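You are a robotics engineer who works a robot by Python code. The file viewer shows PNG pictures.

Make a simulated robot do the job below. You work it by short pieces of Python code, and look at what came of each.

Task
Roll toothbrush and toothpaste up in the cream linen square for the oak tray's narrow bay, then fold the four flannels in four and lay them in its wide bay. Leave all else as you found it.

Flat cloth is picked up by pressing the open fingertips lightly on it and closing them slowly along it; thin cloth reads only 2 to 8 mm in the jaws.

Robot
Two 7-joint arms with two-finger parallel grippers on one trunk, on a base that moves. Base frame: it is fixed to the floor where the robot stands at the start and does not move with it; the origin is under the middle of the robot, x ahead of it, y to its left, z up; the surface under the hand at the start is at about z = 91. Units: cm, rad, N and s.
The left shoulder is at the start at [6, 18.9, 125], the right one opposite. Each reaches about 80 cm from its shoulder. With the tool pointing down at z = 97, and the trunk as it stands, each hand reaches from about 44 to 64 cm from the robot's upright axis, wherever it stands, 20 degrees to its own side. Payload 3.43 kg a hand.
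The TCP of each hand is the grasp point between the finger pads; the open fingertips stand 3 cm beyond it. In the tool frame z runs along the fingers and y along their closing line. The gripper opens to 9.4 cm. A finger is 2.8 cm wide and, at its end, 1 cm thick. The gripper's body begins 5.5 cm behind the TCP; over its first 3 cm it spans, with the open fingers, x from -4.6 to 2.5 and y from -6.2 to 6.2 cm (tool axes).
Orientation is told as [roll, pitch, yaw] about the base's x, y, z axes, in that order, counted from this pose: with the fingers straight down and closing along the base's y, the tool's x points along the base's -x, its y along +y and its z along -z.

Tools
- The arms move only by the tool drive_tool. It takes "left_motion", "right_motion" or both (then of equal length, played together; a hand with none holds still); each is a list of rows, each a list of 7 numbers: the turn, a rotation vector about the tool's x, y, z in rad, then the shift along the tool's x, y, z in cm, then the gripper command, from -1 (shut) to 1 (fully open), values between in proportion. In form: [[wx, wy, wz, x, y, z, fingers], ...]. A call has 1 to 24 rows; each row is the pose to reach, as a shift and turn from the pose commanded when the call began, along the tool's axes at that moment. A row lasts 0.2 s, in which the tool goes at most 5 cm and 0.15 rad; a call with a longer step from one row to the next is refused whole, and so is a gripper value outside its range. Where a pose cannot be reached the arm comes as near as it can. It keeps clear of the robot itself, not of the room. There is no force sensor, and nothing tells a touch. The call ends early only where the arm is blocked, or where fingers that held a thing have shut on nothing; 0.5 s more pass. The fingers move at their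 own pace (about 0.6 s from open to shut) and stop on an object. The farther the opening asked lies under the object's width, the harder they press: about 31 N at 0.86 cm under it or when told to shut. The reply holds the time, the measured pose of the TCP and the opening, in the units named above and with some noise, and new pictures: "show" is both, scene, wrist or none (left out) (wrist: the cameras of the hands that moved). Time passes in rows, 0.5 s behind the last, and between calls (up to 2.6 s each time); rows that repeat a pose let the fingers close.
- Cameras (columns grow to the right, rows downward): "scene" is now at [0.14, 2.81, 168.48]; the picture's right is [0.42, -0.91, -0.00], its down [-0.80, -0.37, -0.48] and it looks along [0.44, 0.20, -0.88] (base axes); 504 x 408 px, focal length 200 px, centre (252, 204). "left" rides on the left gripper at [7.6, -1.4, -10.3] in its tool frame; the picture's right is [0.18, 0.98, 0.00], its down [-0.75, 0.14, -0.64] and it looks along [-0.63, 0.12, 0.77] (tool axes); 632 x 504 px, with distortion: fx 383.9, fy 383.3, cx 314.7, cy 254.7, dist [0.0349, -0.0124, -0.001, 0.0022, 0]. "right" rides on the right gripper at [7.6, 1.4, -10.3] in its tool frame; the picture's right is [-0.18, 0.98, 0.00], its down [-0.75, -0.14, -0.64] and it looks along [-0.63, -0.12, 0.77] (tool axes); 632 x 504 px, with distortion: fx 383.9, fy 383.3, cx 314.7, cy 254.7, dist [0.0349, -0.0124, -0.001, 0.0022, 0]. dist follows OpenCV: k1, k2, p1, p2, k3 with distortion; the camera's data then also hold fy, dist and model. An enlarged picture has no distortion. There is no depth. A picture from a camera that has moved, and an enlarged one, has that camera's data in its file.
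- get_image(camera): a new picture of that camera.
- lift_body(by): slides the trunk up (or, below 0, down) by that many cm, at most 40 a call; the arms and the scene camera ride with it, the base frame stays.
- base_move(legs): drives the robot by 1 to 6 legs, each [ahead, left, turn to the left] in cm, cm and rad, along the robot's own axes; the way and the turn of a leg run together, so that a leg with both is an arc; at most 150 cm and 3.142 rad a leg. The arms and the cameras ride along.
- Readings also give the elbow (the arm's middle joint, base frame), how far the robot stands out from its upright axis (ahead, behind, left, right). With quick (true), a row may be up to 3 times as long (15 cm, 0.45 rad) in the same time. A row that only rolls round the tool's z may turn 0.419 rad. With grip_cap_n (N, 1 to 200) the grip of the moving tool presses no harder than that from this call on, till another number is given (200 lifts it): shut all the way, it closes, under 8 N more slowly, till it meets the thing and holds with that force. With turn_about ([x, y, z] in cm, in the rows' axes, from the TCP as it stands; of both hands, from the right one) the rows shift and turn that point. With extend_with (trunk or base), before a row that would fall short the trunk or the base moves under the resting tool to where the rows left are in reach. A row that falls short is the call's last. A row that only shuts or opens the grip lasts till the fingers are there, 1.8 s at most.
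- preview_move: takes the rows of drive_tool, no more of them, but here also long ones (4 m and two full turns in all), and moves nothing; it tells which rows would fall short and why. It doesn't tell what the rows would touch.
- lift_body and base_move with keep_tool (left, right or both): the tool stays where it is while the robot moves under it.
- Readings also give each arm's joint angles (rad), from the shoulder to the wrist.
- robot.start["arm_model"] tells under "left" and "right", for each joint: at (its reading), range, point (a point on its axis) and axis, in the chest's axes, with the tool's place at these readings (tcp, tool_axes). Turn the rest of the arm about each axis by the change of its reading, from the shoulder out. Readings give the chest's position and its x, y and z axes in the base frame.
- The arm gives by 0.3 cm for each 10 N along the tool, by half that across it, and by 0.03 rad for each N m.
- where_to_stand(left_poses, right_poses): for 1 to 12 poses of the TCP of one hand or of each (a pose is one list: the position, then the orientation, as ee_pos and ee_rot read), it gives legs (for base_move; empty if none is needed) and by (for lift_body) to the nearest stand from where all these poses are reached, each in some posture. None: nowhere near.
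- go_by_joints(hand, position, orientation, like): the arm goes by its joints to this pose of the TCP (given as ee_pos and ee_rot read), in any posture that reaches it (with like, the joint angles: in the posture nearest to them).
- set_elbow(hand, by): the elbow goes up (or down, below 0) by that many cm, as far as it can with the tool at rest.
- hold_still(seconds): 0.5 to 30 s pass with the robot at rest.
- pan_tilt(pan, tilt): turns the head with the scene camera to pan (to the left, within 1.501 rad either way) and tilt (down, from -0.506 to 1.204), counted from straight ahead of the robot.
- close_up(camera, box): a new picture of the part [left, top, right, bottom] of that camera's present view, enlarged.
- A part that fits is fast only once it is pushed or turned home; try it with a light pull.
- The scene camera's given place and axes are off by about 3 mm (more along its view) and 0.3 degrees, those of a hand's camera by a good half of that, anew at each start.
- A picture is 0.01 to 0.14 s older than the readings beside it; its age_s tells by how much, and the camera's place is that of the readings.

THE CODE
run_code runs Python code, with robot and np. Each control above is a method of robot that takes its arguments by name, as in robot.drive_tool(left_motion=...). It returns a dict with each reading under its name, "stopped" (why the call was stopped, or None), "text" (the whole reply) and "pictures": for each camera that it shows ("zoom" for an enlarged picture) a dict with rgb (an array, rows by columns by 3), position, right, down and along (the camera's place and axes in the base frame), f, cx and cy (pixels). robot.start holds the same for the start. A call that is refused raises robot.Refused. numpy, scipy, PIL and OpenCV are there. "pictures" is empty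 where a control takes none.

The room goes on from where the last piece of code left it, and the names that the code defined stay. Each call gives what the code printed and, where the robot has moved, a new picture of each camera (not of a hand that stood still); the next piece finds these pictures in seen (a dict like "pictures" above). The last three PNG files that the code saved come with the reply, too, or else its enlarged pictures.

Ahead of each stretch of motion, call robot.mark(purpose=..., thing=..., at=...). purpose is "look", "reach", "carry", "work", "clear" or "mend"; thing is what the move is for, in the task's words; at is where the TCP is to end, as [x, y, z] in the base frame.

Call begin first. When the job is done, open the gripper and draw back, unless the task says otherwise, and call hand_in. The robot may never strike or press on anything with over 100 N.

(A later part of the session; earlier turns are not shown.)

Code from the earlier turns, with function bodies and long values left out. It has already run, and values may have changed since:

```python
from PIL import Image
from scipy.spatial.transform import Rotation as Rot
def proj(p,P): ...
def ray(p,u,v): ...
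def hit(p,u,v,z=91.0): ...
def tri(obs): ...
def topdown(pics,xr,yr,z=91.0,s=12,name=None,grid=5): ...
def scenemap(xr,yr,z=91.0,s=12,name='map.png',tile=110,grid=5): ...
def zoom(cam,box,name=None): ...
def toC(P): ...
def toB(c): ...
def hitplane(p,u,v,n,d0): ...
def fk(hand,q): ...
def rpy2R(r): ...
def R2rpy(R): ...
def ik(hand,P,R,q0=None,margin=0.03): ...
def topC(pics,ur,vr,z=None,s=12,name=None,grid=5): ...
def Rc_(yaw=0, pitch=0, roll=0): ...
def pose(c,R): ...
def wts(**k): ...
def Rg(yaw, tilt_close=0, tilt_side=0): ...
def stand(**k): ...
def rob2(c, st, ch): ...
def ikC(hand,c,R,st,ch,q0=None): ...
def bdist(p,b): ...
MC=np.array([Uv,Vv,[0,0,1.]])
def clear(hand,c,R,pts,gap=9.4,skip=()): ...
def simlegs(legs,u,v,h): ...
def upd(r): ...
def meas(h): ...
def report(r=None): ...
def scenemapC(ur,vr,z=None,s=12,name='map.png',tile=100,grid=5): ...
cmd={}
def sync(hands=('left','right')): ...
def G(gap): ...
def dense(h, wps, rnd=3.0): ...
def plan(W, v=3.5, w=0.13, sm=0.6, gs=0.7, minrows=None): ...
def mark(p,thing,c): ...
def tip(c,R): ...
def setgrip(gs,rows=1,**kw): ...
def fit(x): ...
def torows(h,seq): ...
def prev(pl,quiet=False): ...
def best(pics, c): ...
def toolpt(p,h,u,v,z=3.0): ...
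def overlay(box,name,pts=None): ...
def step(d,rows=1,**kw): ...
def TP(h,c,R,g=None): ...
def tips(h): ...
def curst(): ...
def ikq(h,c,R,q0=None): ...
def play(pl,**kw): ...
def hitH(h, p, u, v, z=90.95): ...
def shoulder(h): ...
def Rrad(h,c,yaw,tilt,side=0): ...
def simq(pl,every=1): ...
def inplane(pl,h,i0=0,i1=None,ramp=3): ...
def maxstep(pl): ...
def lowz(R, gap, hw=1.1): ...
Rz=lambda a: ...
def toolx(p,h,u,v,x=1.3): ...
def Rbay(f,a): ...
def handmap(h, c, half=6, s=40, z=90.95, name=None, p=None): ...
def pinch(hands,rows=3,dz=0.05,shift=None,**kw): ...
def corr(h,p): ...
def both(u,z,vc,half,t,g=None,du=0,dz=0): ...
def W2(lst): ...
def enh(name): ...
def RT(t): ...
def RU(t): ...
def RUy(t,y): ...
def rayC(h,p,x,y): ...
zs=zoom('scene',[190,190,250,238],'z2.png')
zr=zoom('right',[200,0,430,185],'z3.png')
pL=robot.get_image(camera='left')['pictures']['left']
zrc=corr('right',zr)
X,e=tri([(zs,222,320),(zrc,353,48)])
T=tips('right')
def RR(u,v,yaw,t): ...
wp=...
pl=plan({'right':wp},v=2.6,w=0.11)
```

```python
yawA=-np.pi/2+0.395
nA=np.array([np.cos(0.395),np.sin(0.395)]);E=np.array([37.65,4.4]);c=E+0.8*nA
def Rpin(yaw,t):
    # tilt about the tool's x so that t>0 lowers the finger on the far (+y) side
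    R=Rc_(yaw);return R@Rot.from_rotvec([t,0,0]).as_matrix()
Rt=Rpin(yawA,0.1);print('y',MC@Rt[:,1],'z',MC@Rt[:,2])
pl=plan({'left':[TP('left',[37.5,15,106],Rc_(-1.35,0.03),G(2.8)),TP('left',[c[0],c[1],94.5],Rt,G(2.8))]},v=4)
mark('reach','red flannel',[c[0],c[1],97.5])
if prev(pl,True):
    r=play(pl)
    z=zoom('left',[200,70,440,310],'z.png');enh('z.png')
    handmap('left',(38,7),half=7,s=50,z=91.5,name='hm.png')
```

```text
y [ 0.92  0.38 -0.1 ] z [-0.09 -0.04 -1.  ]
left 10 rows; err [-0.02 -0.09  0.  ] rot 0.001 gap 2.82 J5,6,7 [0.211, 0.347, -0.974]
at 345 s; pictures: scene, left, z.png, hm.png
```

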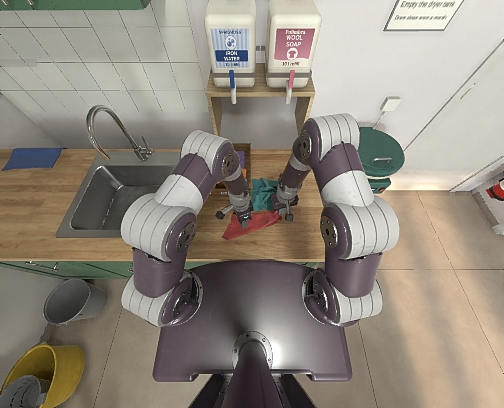

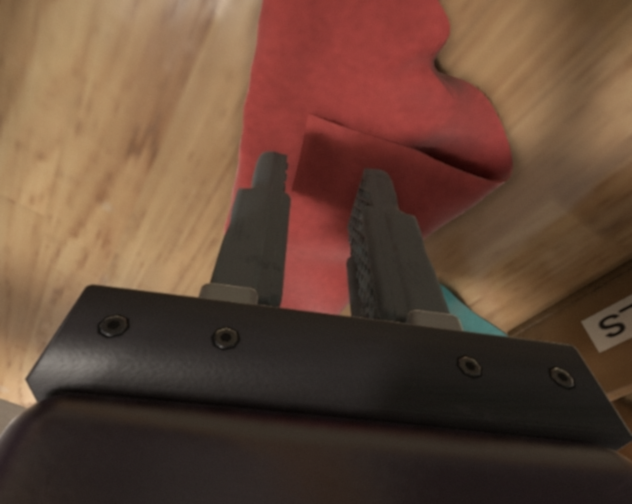

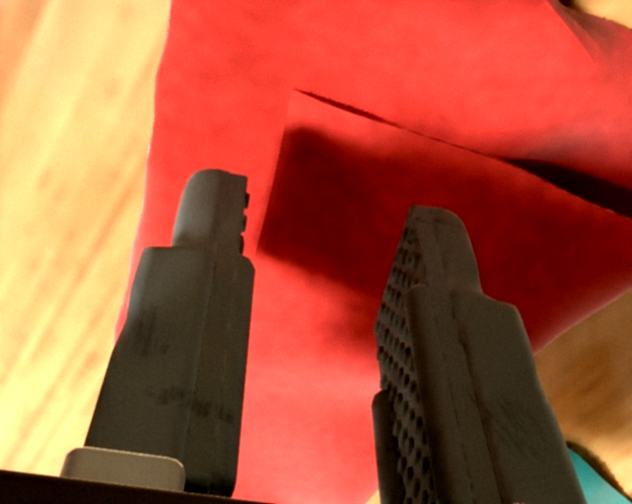

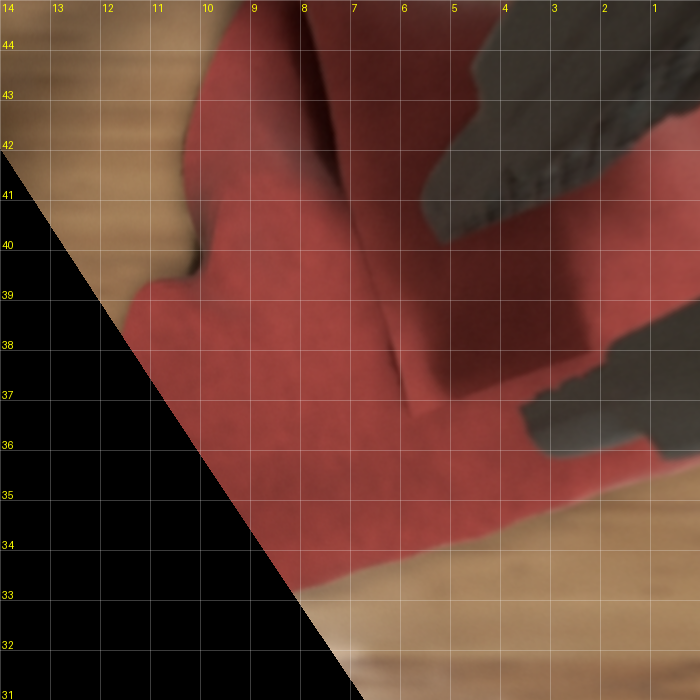

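```python
zs=zoom('scene',[218,205,262,241],'z2.png');enh('z2.png')
zl=corr('left',z)
Image.fromarray(robot.get_image(camera='right')['pictures']['right']['rgb']).resize((1264,1008),Image.BICUBIC).save('r.png')
```

```text
at 345 s; pictures: z2.png, r.png
```

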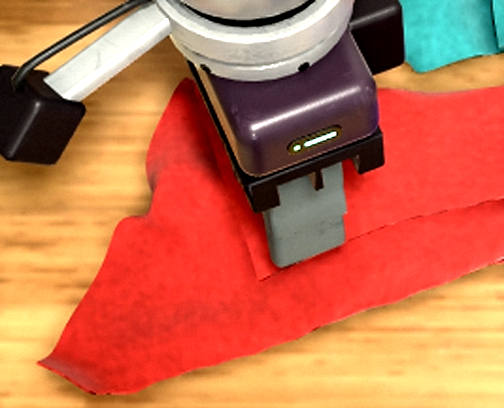

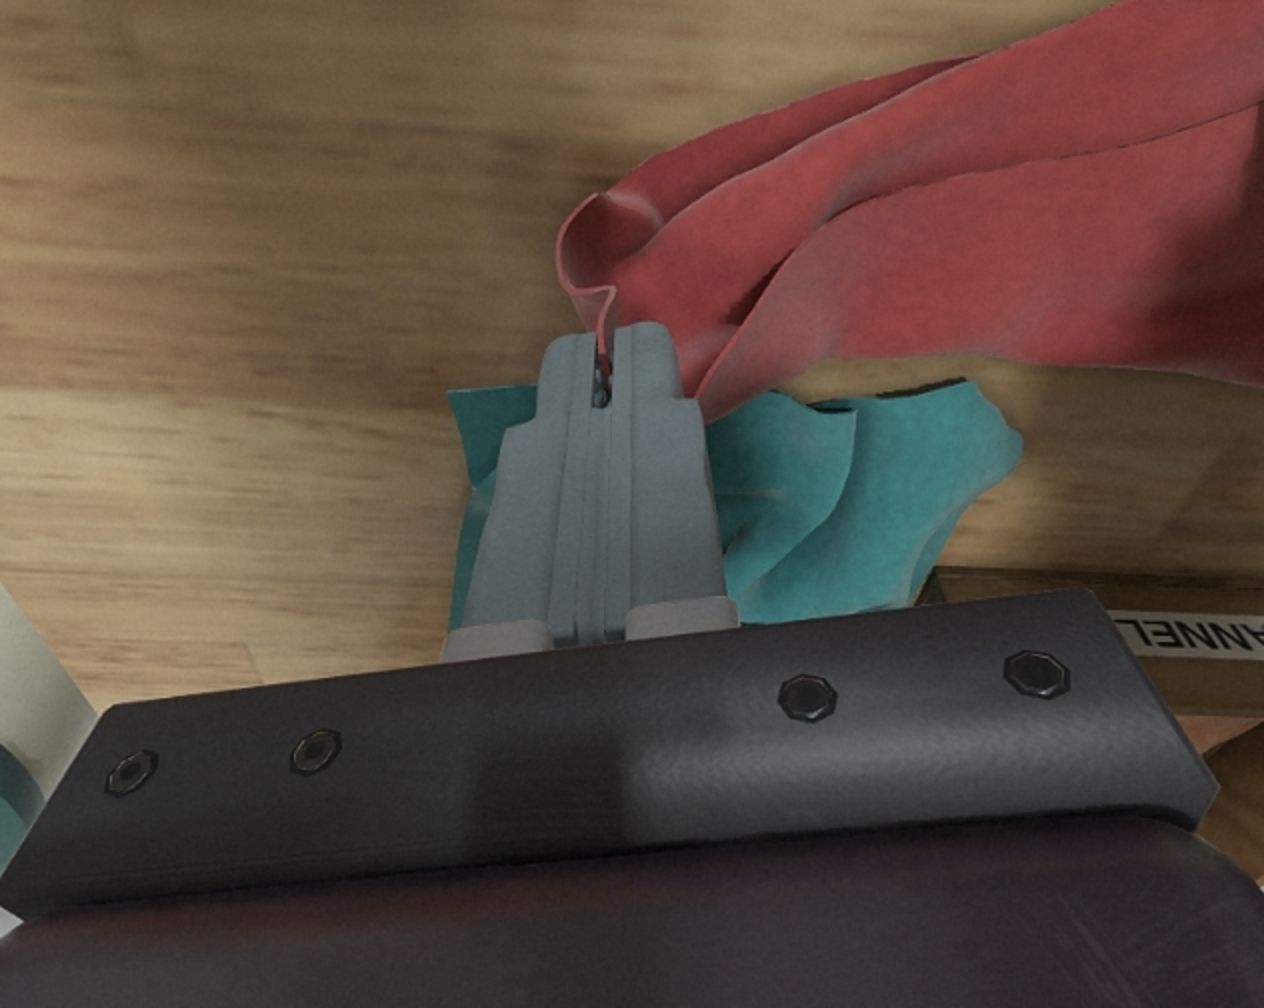

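```python
X,e=tri([(zs,259,280),(zl,294,89)]);print('A',toC(X),e)
pl_=corr('left',robot.get_image(camera='left')['pictures']['left'])
X,e=tri([(zs,189,78),(pl_,505,181)]);print('fold',toC(X),e)
X,e=tri([(zs,148,214),(pl_,436,69)]);print('notch',toC(X),e)
```

```text
A [36.68  5.82 91.51] [array([-0. , -0.1]), array([0.1, 0.1])]
fold [44.39  8.71 93.45] [array([0.7, 1.8]), array([2.1, 0.9])]
notch [39.53 10.13 91.75] [array([ 3.2, -4.3]), array([-0.8, -5.9])]
at 345 s; pictures: none, as the robot has not moved
```

```python
nA=np.array([0.94,0.335]);yawA=-np.pi/2+0.345
Rt=Rpin(yawA,0.22);c=np.array([37.3,4.1])
mark('mend','red flannel',[c[0],c[1],94.8])
pl=plan({'left':[TP('left',[c[0],c[1],92.6],Rt,G(2.8)),TP('left',[c[0],c[1],91.85],Rt,G(2.8))]},v=[2,0.6])
r=play(pl)
z=zoom('left',[200,70,440,310],'z.png');enh('z.png');print(tips('left'))
```

```text
left 4 rows; err [ 0.   -0.1  -0.07] rot 0.002 gap 2.82 J5,6,7 [0.335, 0.457, -1.164]
[37.3   4.   91.78]
at 346 s; pictures: scene, left, z.png
```

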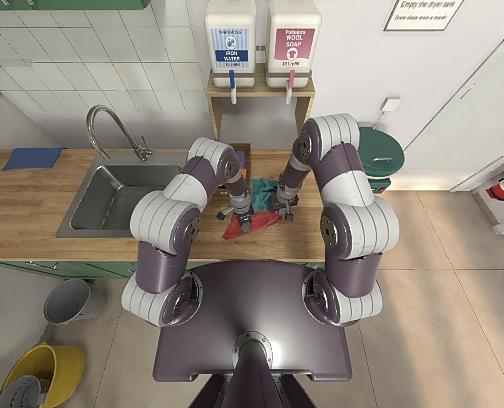

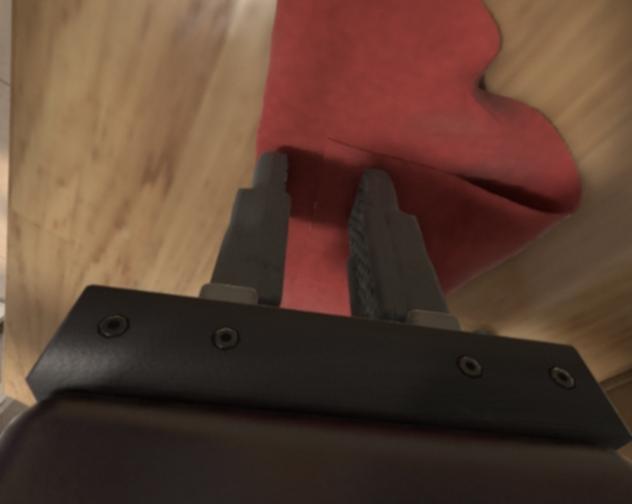

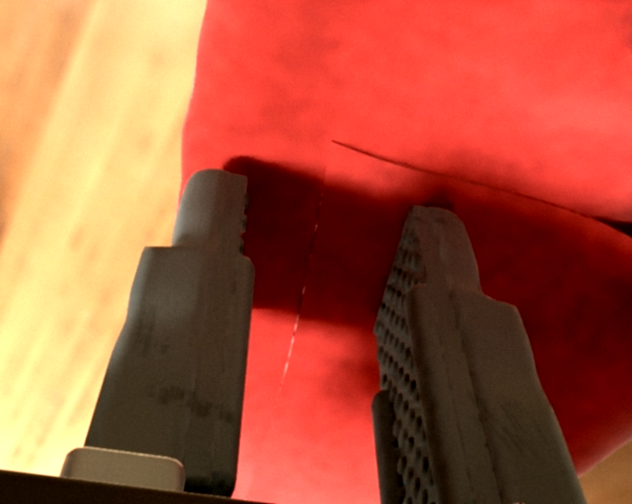

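```python
mark('mend','red flannel',[34.5,3.1,94.6])
def P3(c,z,R,g=2.8): return TP('left',[c[0],c[1],z],R,G(g))
pl=plan({'left':[P3(c,91.62,Rt),P3(c-3*nA,91.62,Rt)]},v=[0.4,0.8])
r=play(pl)
z=zoom('left',[200,70,440,310],'z.png');enh('z.png');print(tips('left'))
zs=zoom('scene',[218,205,272,249],'z2.png')
```

```text
left 6 rows; err [ 0.03 -0.05 -0.01] rot 0.003 gap 2.82 J5,6,7 [0.408, 0.391, -1.187]
[34.52  3.05 91.61]
at 348 s; pictures: scene, left, z.png, z2.png
```

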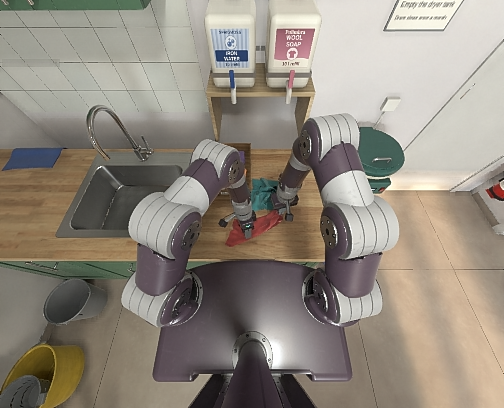

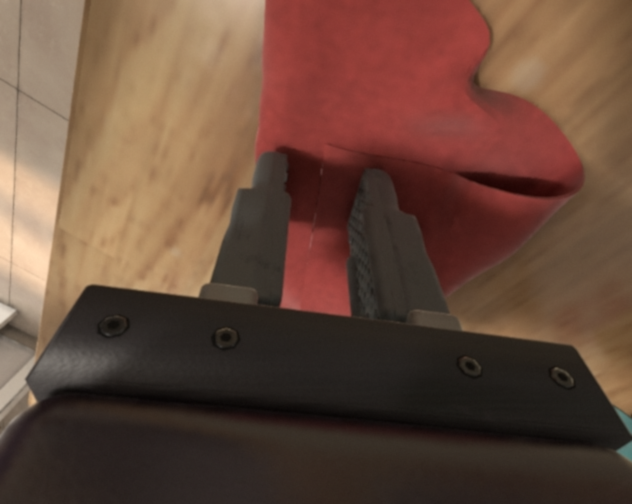

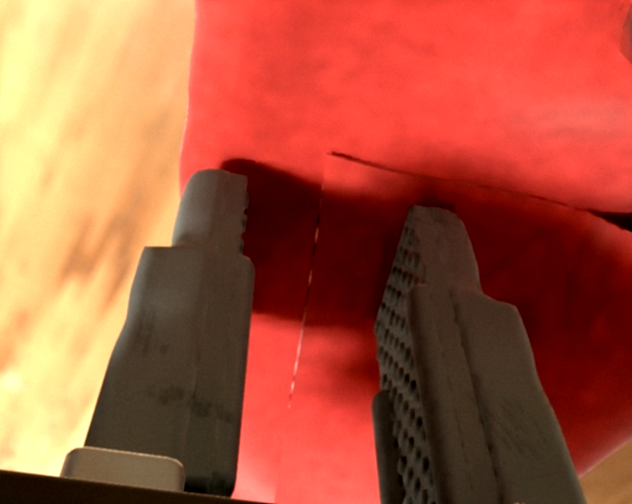

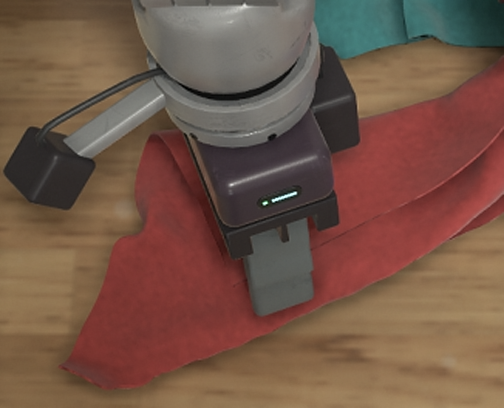

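```python
pl_=corr('left',robot.get_image(camera='left')['pictures']['left'])
zl=corr('left',zoom('left',[440,70,632,300],'z.png'));enh('z.png')
zs=zoom('scene',[226,207,256,231],'z2.png');enh('z2.png')
```

```text
at 348 s; pictures: z.png, z2.png
```

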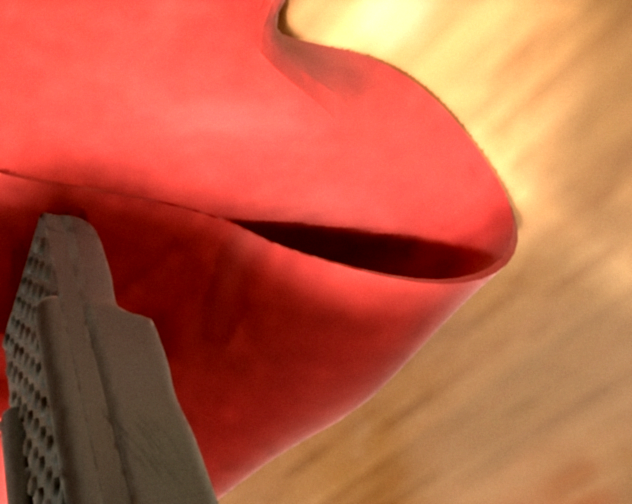

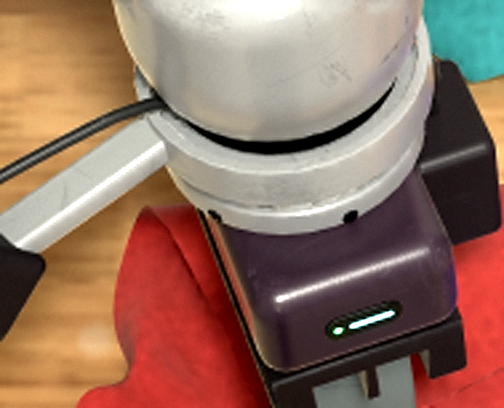

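```python
for a,b in [((160,210),(490,272)),((143,207),(516,235)),((168,230),(410,279)),((113,300),(420,85))]:
    X,e=tri([(zs,*a),(zl,*b)]);print(toC(X),e)
for x,y in[(490,272),(440,325),(370,395),(290,447),(222,495)]:
    print([np.round(toC(hit(zl,x,y,zz)),1) for zz in(92,93)])
print(tips('right'))
```

```text
[41.16  8.27 92.44] [array([1. , 1.9]), array([4.7, 1.2])]
[41.53  8.78 91.67] [array([2.5, 4.8]), array([11.7,  2.8])]
[39.82  7.88 93.71] [array([1.9, 6.5]), array([13.6,  6.5])]
[38.46  9.51 92.22] [array([-0.6,  3.9]), array([5.4, 6.3])]
[array([41.4,  8.2, 92. ]), array([40.7,  8.4, 93. ])]
[array([41.6,  7.1, 92. ]), array([40.9,  7.4, 93. ])]
[array([41.8,  5.5, 92. ]), array([41.1,  5.9, 93. ])]
[array([41.6,  3.9, 92. ]), array([41. ,  4.4, 93. ])]
[array([41.5,  2.2, 92. ]), array([40.9,  2.9, 93. ])]
[ 42.45 -11.12  97.94]
at 348 s; pictures: none, as the robot has not moved
```

```python
Rl=Rc_(-np.pi/2+0.05,0.0)
mark('reach','red flannel',[40.3,6.5,95])
pl=plan({'left':[TP('left',[35,3.4,93.8],Rpin(yawA-0.05,0.17),G(3.2)),TP('left',[39.8,6.2,95.3],Rl,G(4.2)),TP('left',[40.3,6.5,94.3],Rl,G(4.2)),TP('left',[40.3,6.5,92.1],Rl,G(4.2))]},v=[2,2.5,1.5,1.2])
if prev(pl,True):
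    r=play(pl)
    z=zoom('left',[200,70,440,310],'z.png');enh('z.png');print(tips('left'))
```

```text
left 8 rows; err [ 0.01 -0.05 -0.07] rot 0.002 gap 4.03 J5,6,7 [-0.003, 0.22, -1.134]
[40.31  6.45 92.03]
at 350 s; pictures: scene, left, z.png
```

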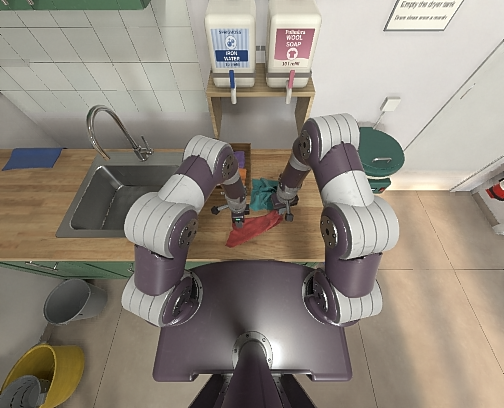

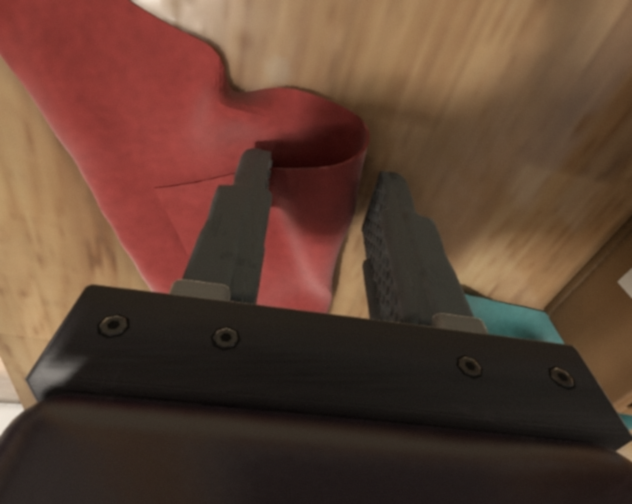

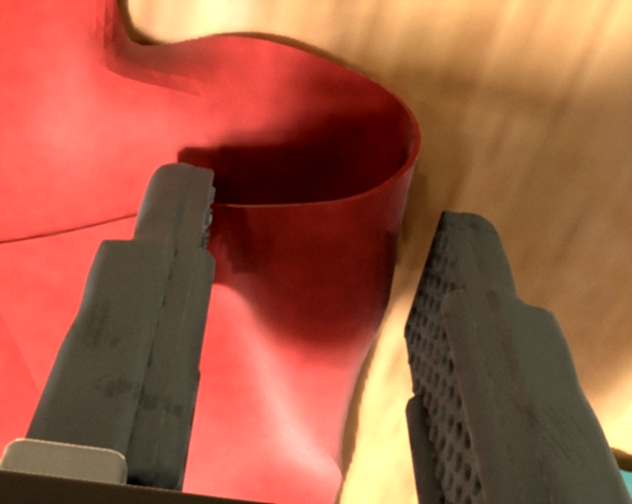

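```python
mark('mend','red flannel',[39.3,6.2,94.7])
r=pinch(['left'],rows=4,dz=-0.35,shift={'left':[-1.0,-0.3,0]},grip_cap_n=25)
z=zoom('left',[200,70,440,310],'z.png');enh('z.png');print(tips('left'))
```

```text
left 5 rows; err [ 0.04 -0.04 -0.05] rot 0.005 gap 0.26 J5,6,7 [-0.003, 0.199, -1.115]
[39.33  6.16 91.7 ]
at 352 s; pictures: scene, left, z.png
```

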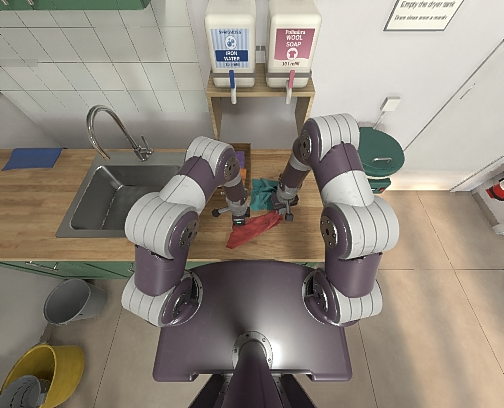

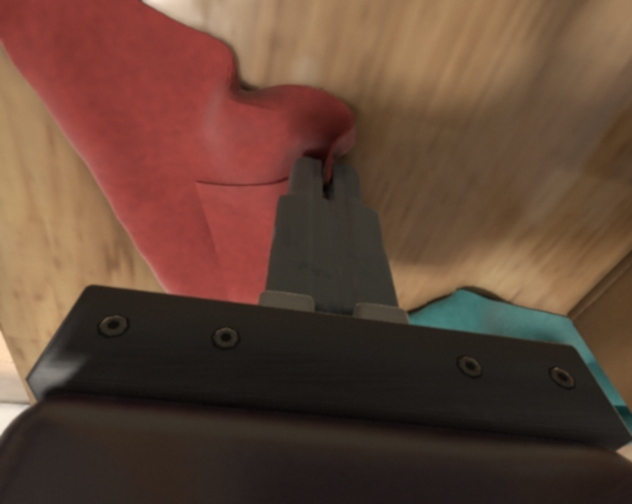

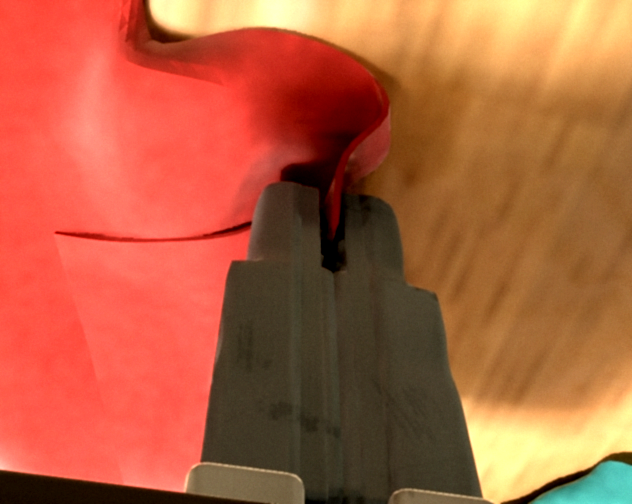

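```python
hf=10.8
mark('mend','red flannel',[37,25.3,121])
w1={'left':TP('left',[39,12,103],Rrad('left',[39,12],-np.pi/2,0.03)),'right':TP('right',[40,-7.5,105],Rrad('right',[40,-7.5],0.95,0.05))}
pl=plan(W2([w1,both(37.5,114,10,hf-0.2,.08),both(37,118,14.5,hf,.1)]),v=3.0)
if prev(pl,True):
    r=play(pl)
    zoom('scene',[160,175,260,256],'z2.png')
print(tips('left'),tips('right'))
```

```text
left 14 rows; err [-0.02  0.03 -0.01] rot 0.003 gap 0.26 J5,6,7 [0.0, 0.649, -1.756]
right 14 rows; err [-0.11 -0.1   0.02] rot 0.003 gap 0.19 J5,6,7 [0.003, 0.675, -0.93]
[ 36.97  25.33 117.99] [ 36.89   3.61 118.03]
at 355 s; pictures: scene, right, left, z2.png
```

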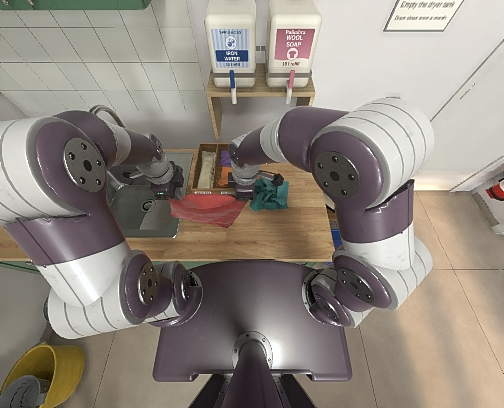

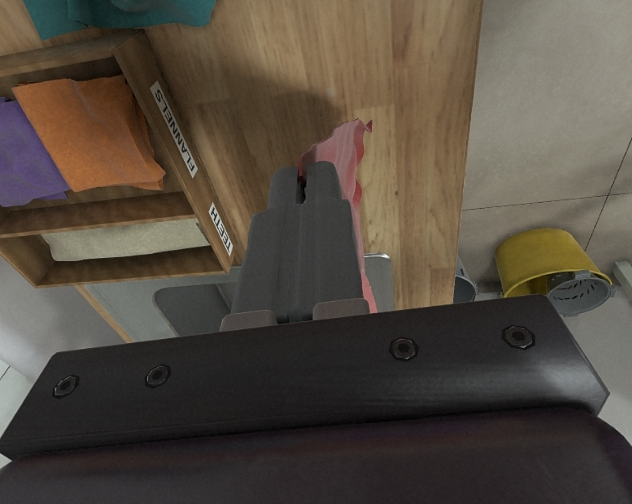

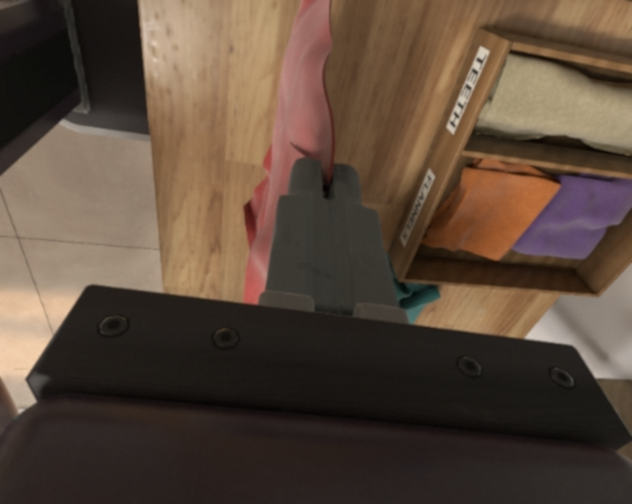

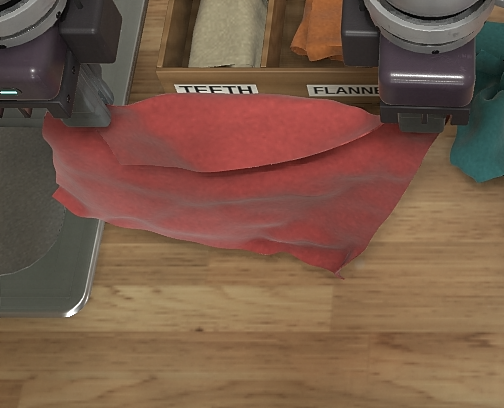

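```python
def LR(l,r,t=0.08,g=None):
    return {'left':TP('left',l,Rrad('left',l,-np.pi/2,t),g),'right':TP('right',r,Rrad('right',r,np.pi/2,t),g)}
mark('mend','red flannel',[50,25,96.5])
pl=plan(W2([LR([36,24.9,109.6],[36,4.2,115.4],.1),LR([36.5,24.9,106.5],[36.5,4.2,112.4],.1),LR([40.5,24.9,103.6],[40.5,4.2,109.7]),LR([45,24.9,99.4],[45.5,4.2,105.6],.05),LR([49,24.9,95.2],[50,4.2,100],.03),LR([50,24.9,93.8],[51.3,4.2,95.2],.03)]),v=[2.5,2,2.5,3,3,3])
if prev(pl,True):
    r=play(pl)
    _=scenemapC((26,56),(-4,34),s=22,name='map.png',grid=2)
```

```text
left 15 rows; err [ 0.01  0.06 -0.04] rot 0.004 gap 0.26 J5,6,7 [-0.005, 0.403, -1.684]
right 15 rows; err [-0.01 -0.08  0.02] rot 0.011 gap 0.19 J5,6,7 [0.007, 0.555, -1.098]
at 359 s; pictures: scene, right, left, map.png
```

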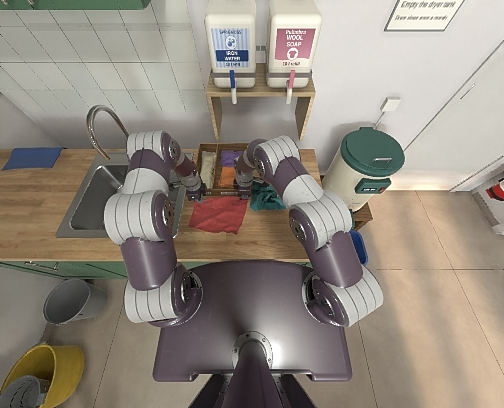

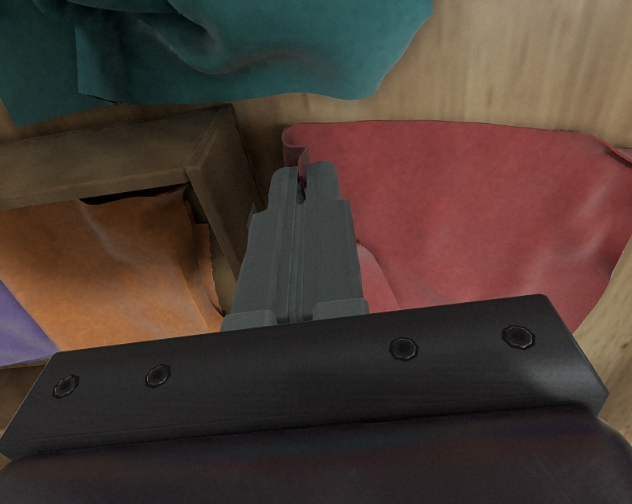

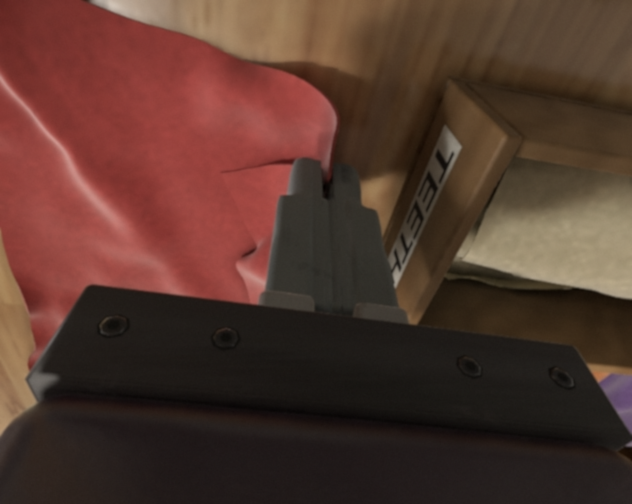

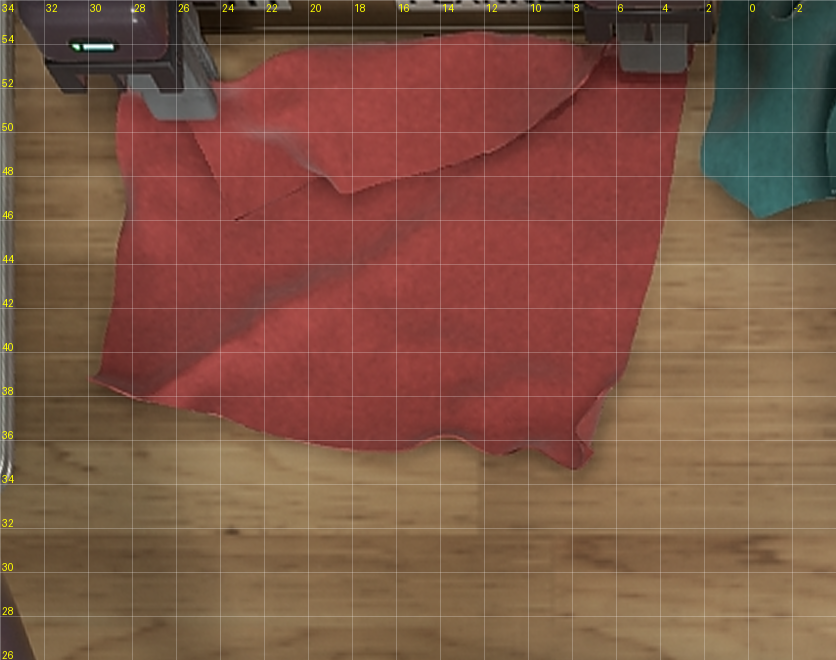

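```python
_=scenemapC((31,43),(2,16),s=50,name='m1.png',grid=1,tile=60)
_=scenemapC((33,45),(20,34),s=50,name='m2.png',grid=1,tile=60)
```

```text
at 359 s; pictures: m1.png, m2.png
```

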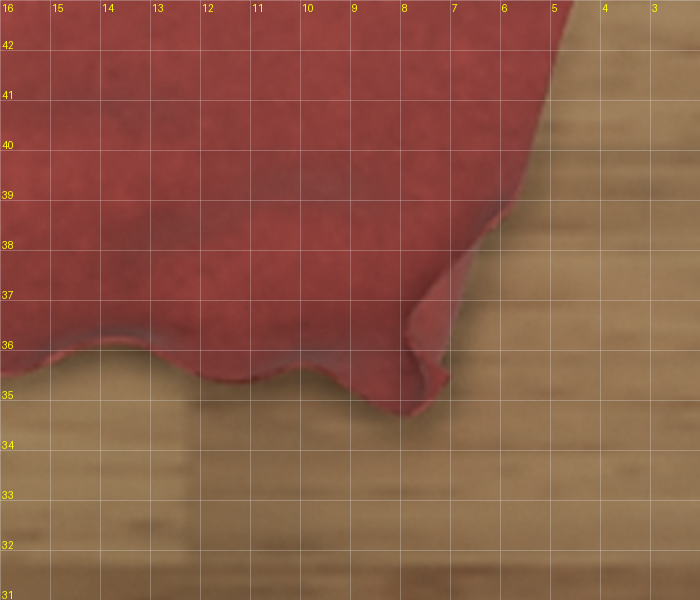

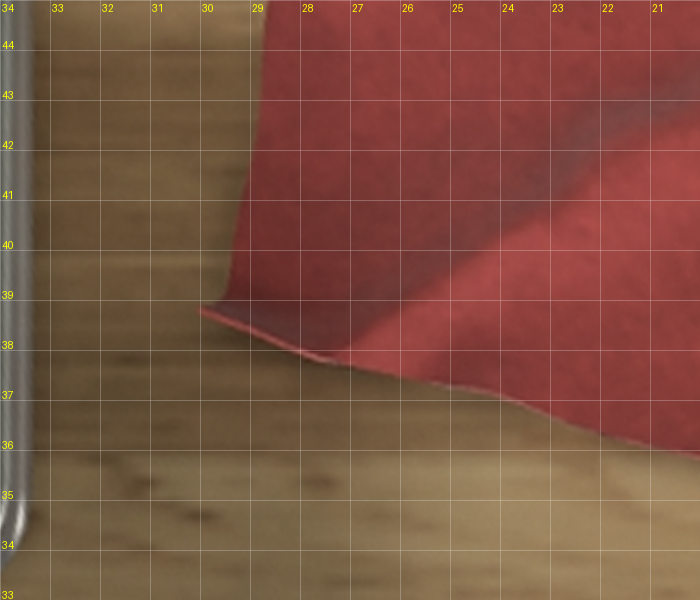

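```python
RLp=Rrad('left',[38.4,27.4],-np.pi/2-0.22,0.055);RRp=Rrad('right',[36,9.5],np.pi/2-0.05,0.055)
cl=[38.45,27.4];cr=[35.85,9.5]
mark('reach','red flannel',[cl[0],cl[1],94])
W={'left':[TP('left',[49.8,24.9,94.0],cmd['left'][1],G(2.8)),TP('left',[48.5,25.2,97.5],cmd['left'][1],G(2.8)),TP('left',[cl[0]+0.5,cl[1],96],RLp,G(2.8)),TP('left',cl+[93.0],RLp,G(2.8))],
   'right':[TP('right',[50.8,4.2,95.4],cmd['right'][1],G(2.8)),TP('right',[49.3,4.6,98.5],cmd['right'][1],G(2.8)),TP('right',[cr[0]+0.5,cr[1],96],RRp,G(2.8)),TP('right',cr+[93.0],RRp,G(2.8))]}
pl=plan(W,v=[2,2.5,4,2],gs=0.25)
if prev(pl,True):
    r=play(pl)
    handmap('left',(39,28),half=4,s=60,z=91.1,name='h1.png');handmap('right',(36.5,9),half=4,s=60,z=91.1,name='h2.png')
```

```text
left 11 rows; err [ 0.01  0.01 -0.03] rot 0.002 gap 2.82 J5,6,7 [-0.066, 0.051, -1.962]
right 11 rows; err [-0.07  0.02  0.02] rot 0.005 gap 2.82 J5,6,7 [-0.021, 0.199, -0.714]
at 361 s; pictures: scene, right, left, h1.png, h2.png
```

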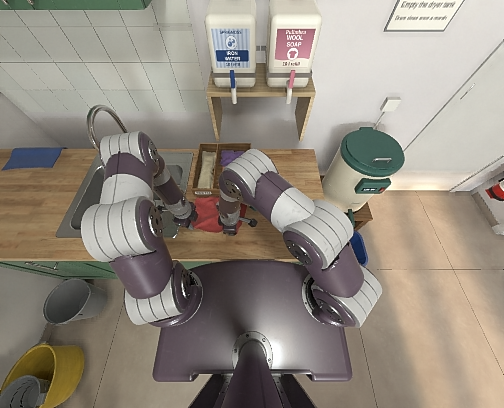

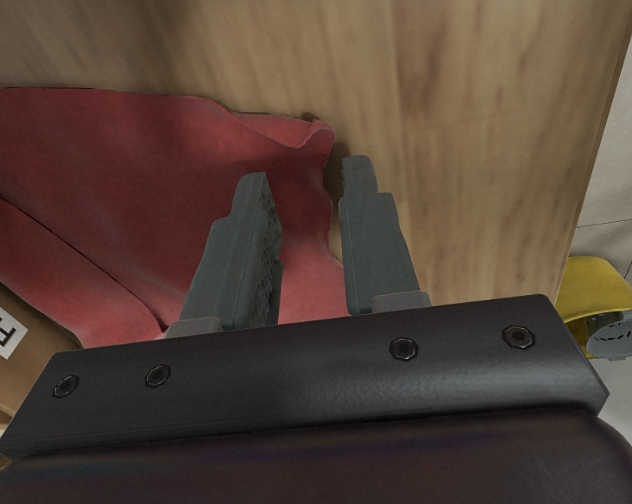

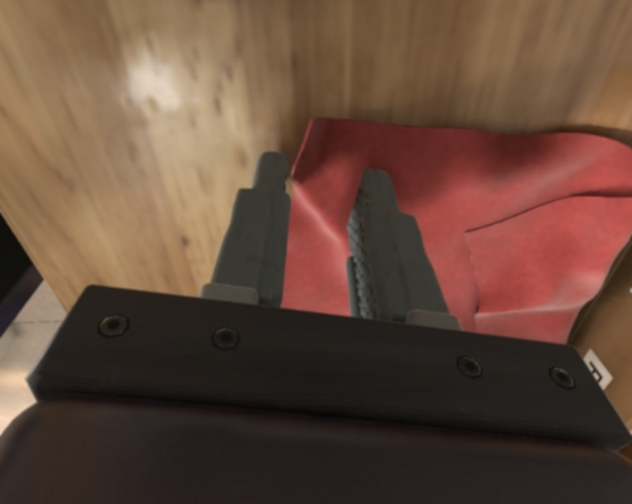

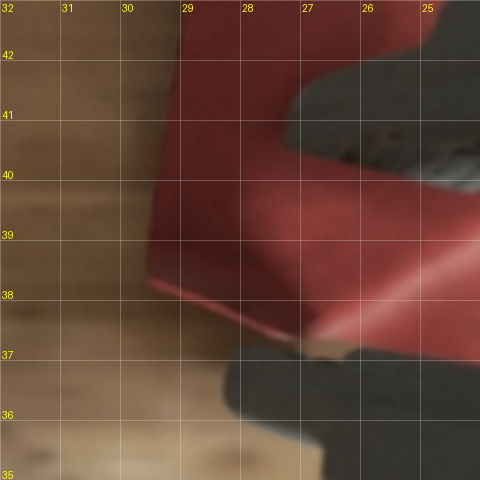

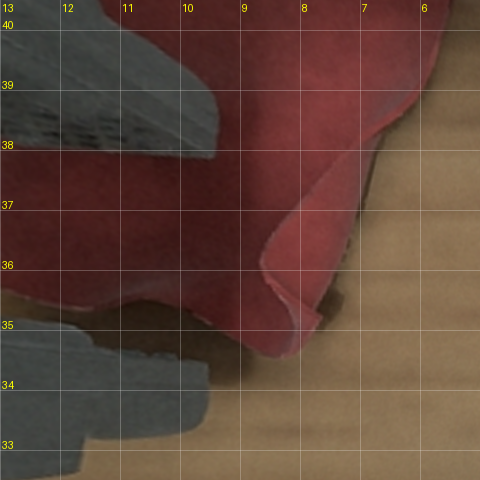

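```python
cl=[38.35,27.4];cr=[35.65,9.7]
pl=plan({'left':[TP('left',cl+[91.6],RLp,G(2.8)),TP('left',cl+[90.75],RLp,G(2.8))],'right':[TP('right',cr+[91.6],RRp,G(2.8)),TP('right',cr+[90.75],RRp,G(2.8))]},v=[1.2,0.6])
r=play(pl);print(tips('left'),tips('right'))
```

```text
left 4 rows; err [0.07 0.08 0.19] rot 0.003 gap 2.82 J5,6,7 [-0.105, 0.035, -1.927]
right 4 rows; err [-0.07  0.03  0.14] rot 0.006 gap 2.78 J5,6,7 [-0.023, 0.176, -0.707]
[38.42 27.49 90.94] [35.6   9.73 90.9 ]
at 362 s; pictures: scene, right, left
```

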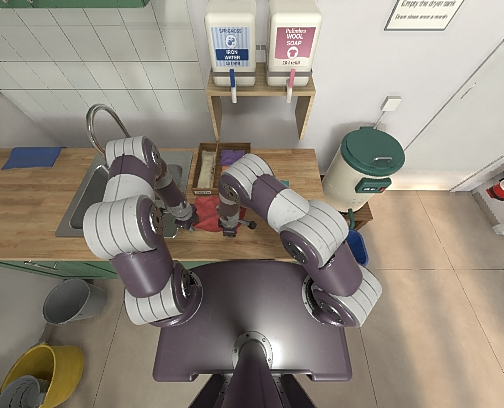

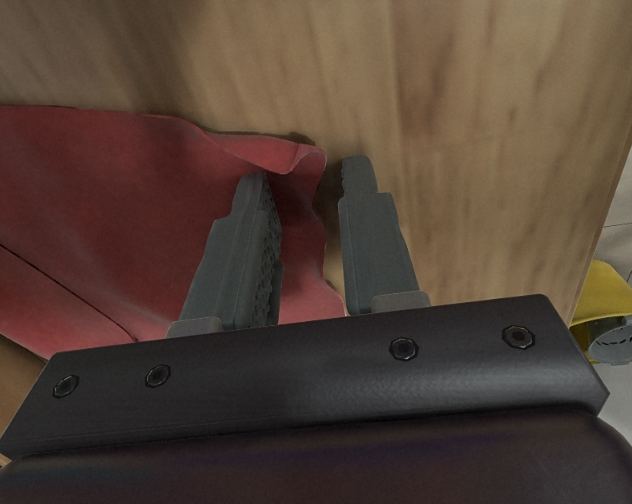

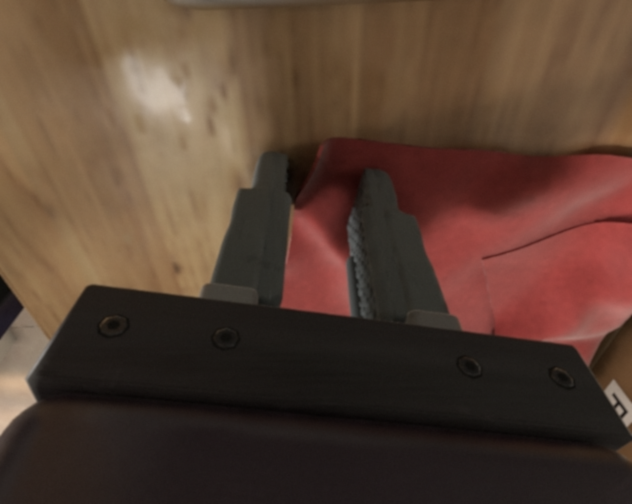

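```python
mark('work','red flannel',[39.3,27.2,94])
r=pinch(['left','right'],rows=3,dz=0.05,shift={'left':[0.9,-0.2,0],'right':[0.9,0,0]},grip_cap_n=20)
z=zoom('left',[230,90,420,280],'z.png');enh('z.png');z=zoom('right',[210,90,400,280],'z3.png');enh('z3.png');print(tips('left'),tips('right'))
```

```text
left 4 rows; err [0.1  0.05 0.23] rot 0.003 gap 0.29 J5,6,7 [-0.017, 0.049, -2.002]
right 4 rows; err [-0.04  0.05  0.09] rot 0.005 gap 0.22 J5,6,7 [0.016, 0.202, -0.764]
[39.35 27.24 91.03] [36.51  9.76 90.89]
at 364 s; pictures: scene, right, left, z.png, z3.png
```

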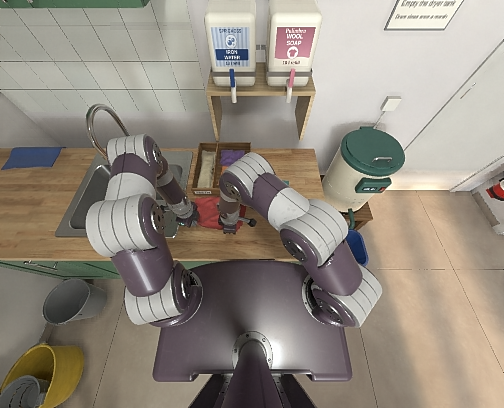

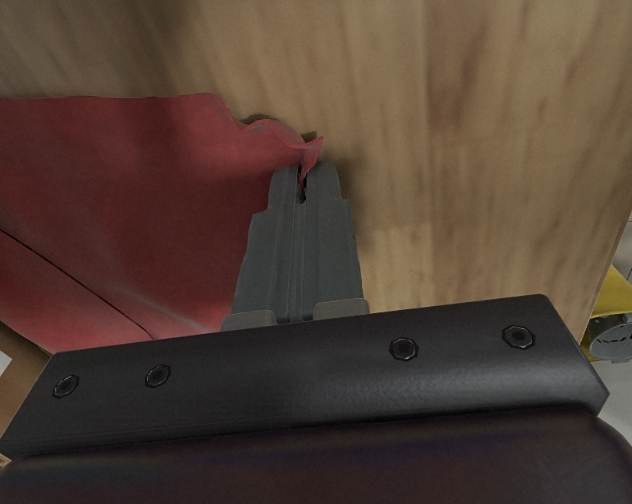

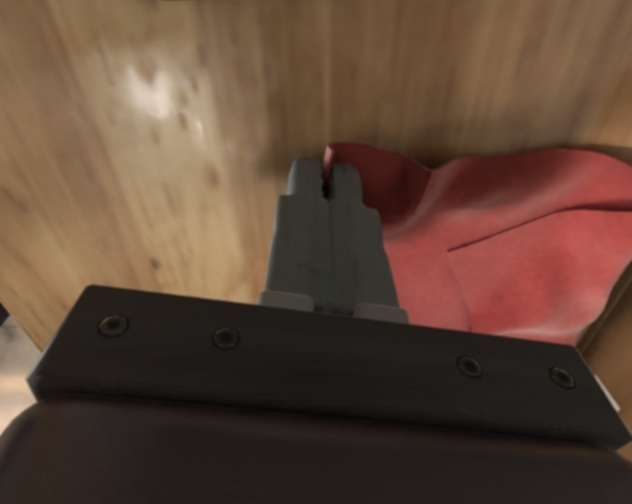

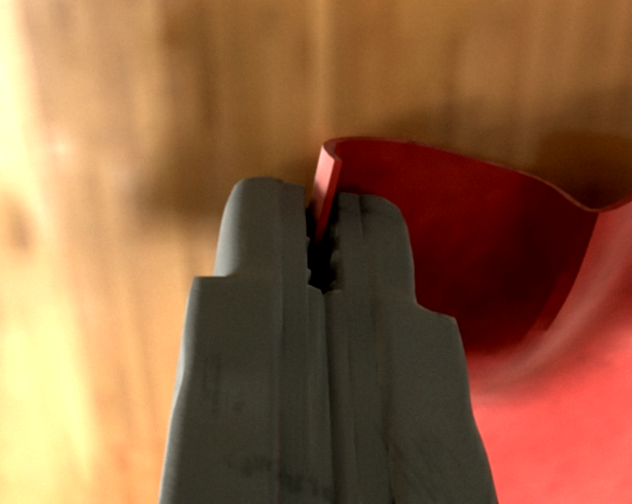

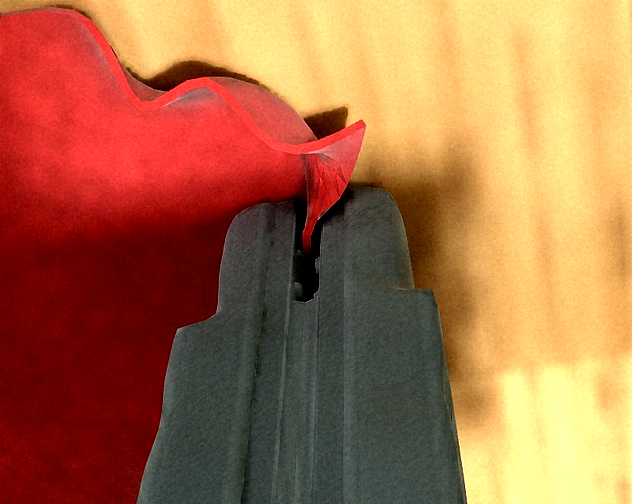

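```python
hf=9.4
mark('work','red flannel',[36.5,24.4,120.5])
pl=plan(W2([both(38.5,96,18,hf-0.3,.04,du=1),both(39,107,16.5,hf,.06),both(36.5,117.5,15,hf,.1)]),v=3.0)
pl=inplane(inplane(pl,'left'),'right')
if prev(pl,True):
    r=play(pl)
    zoom('scene',[160,175,260,256],'z2.png')
print(tips('left'),tips('right'))
```

```text
left 11 rows; err [-0.03 -0.19 -0.04] rot 0.006 gap 0.26 J5,6,7 [0.007, 0.653, -1.728]
right 11 rows; err [-0.13 -0.02  0.09] rot 0.014 gap 0.19 J5,6,7 [0.017, 0.663, -0.89]
[ 36.47  24.19 117.46] [ 36.37   5.62 117.6 ]
at 367 s; pictures: scene, right, left, z2.png
```

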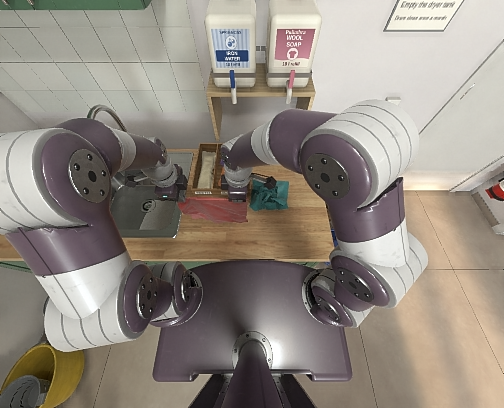

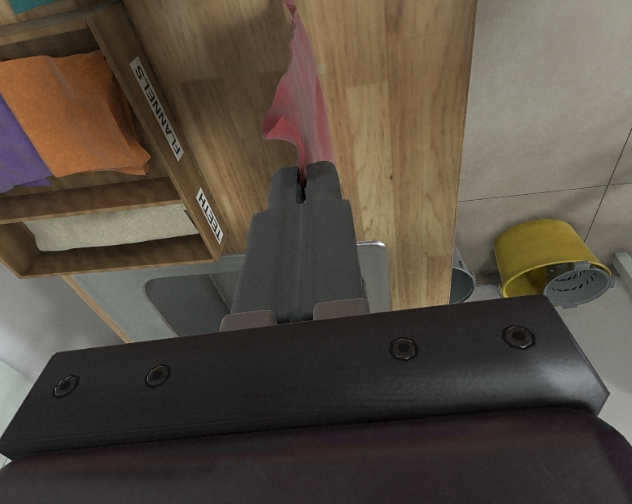

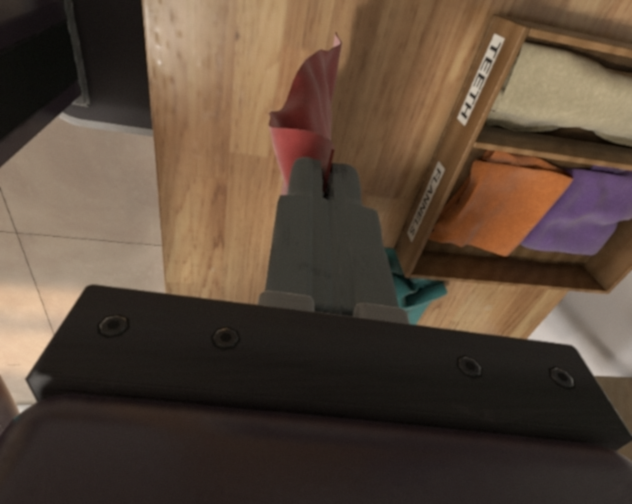

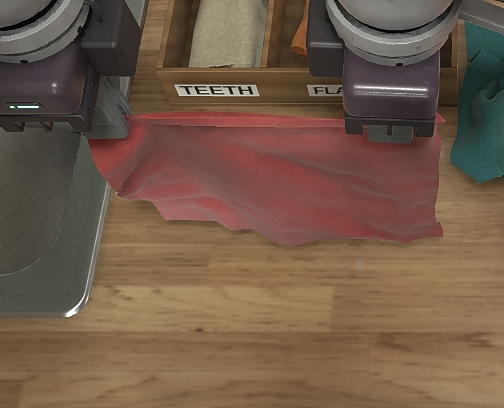

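```python
zs=zoom('scene',[170,190,256,240],'z2.png');enh('z2.png')
pl_=robot.get_image(camera='left')['pictures']['left'];pr_=robot.get_image(camera='right')['pictures']['right']
zl=corr('left',zoom('left',[220,0,420,200],'z.png'));zr=corr('right',zoom('right',[200,0,400,200],'z3.png'))
```

```text
at 370 s; pictures: z2.png, z.png, z3.png
```

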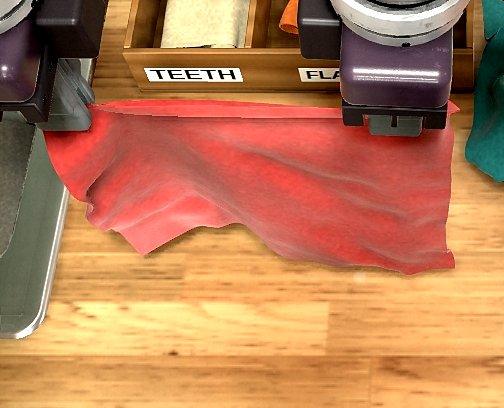

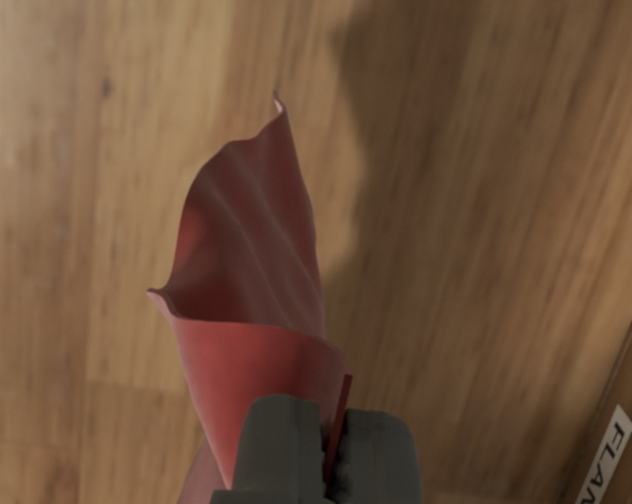

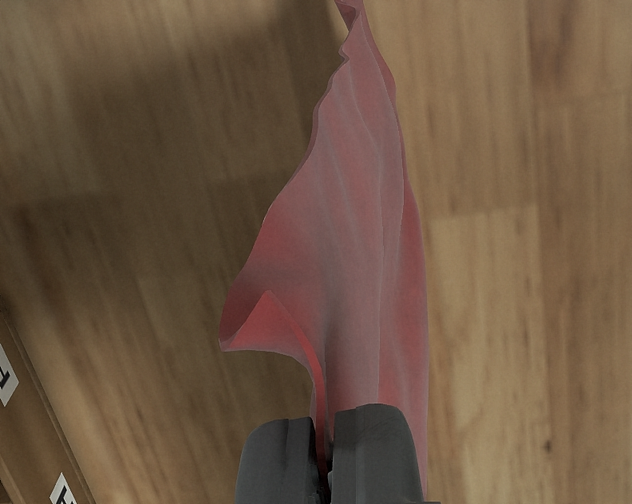

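```python
hf=9.2;vc=16
mark('work','red flannel',[51.3,25.2,105.4])
pl=plan(W2([both(36.3,116,15.7,hf,.1),both(37.5,114,vc,hf,.1),both(41.5,111.5,vc,hf,.08),both(46.3,107.5,vc,hf,.05),both(51.3,102.4,vc,hf,.02)]),v=2.5)
if prev(pl,True):
    r=play(pl)
    _=scenemapC((28,58),(-4,34),s=22,name='map.png',grid=2)
```

```text
left 11 rows; err [-0.05 -0.08  0.04] rot 0.006 gap 0.26 J5,6,7 [0.005, 0.602, -1.698]
right 11 rows; err [-0.12 -0.03  0.13] rot 0.006 gap 0.19 J5,6,7 [0.002, 0.716, -1.049]
at 373 s; pictures: scene, right, left, map.png
```

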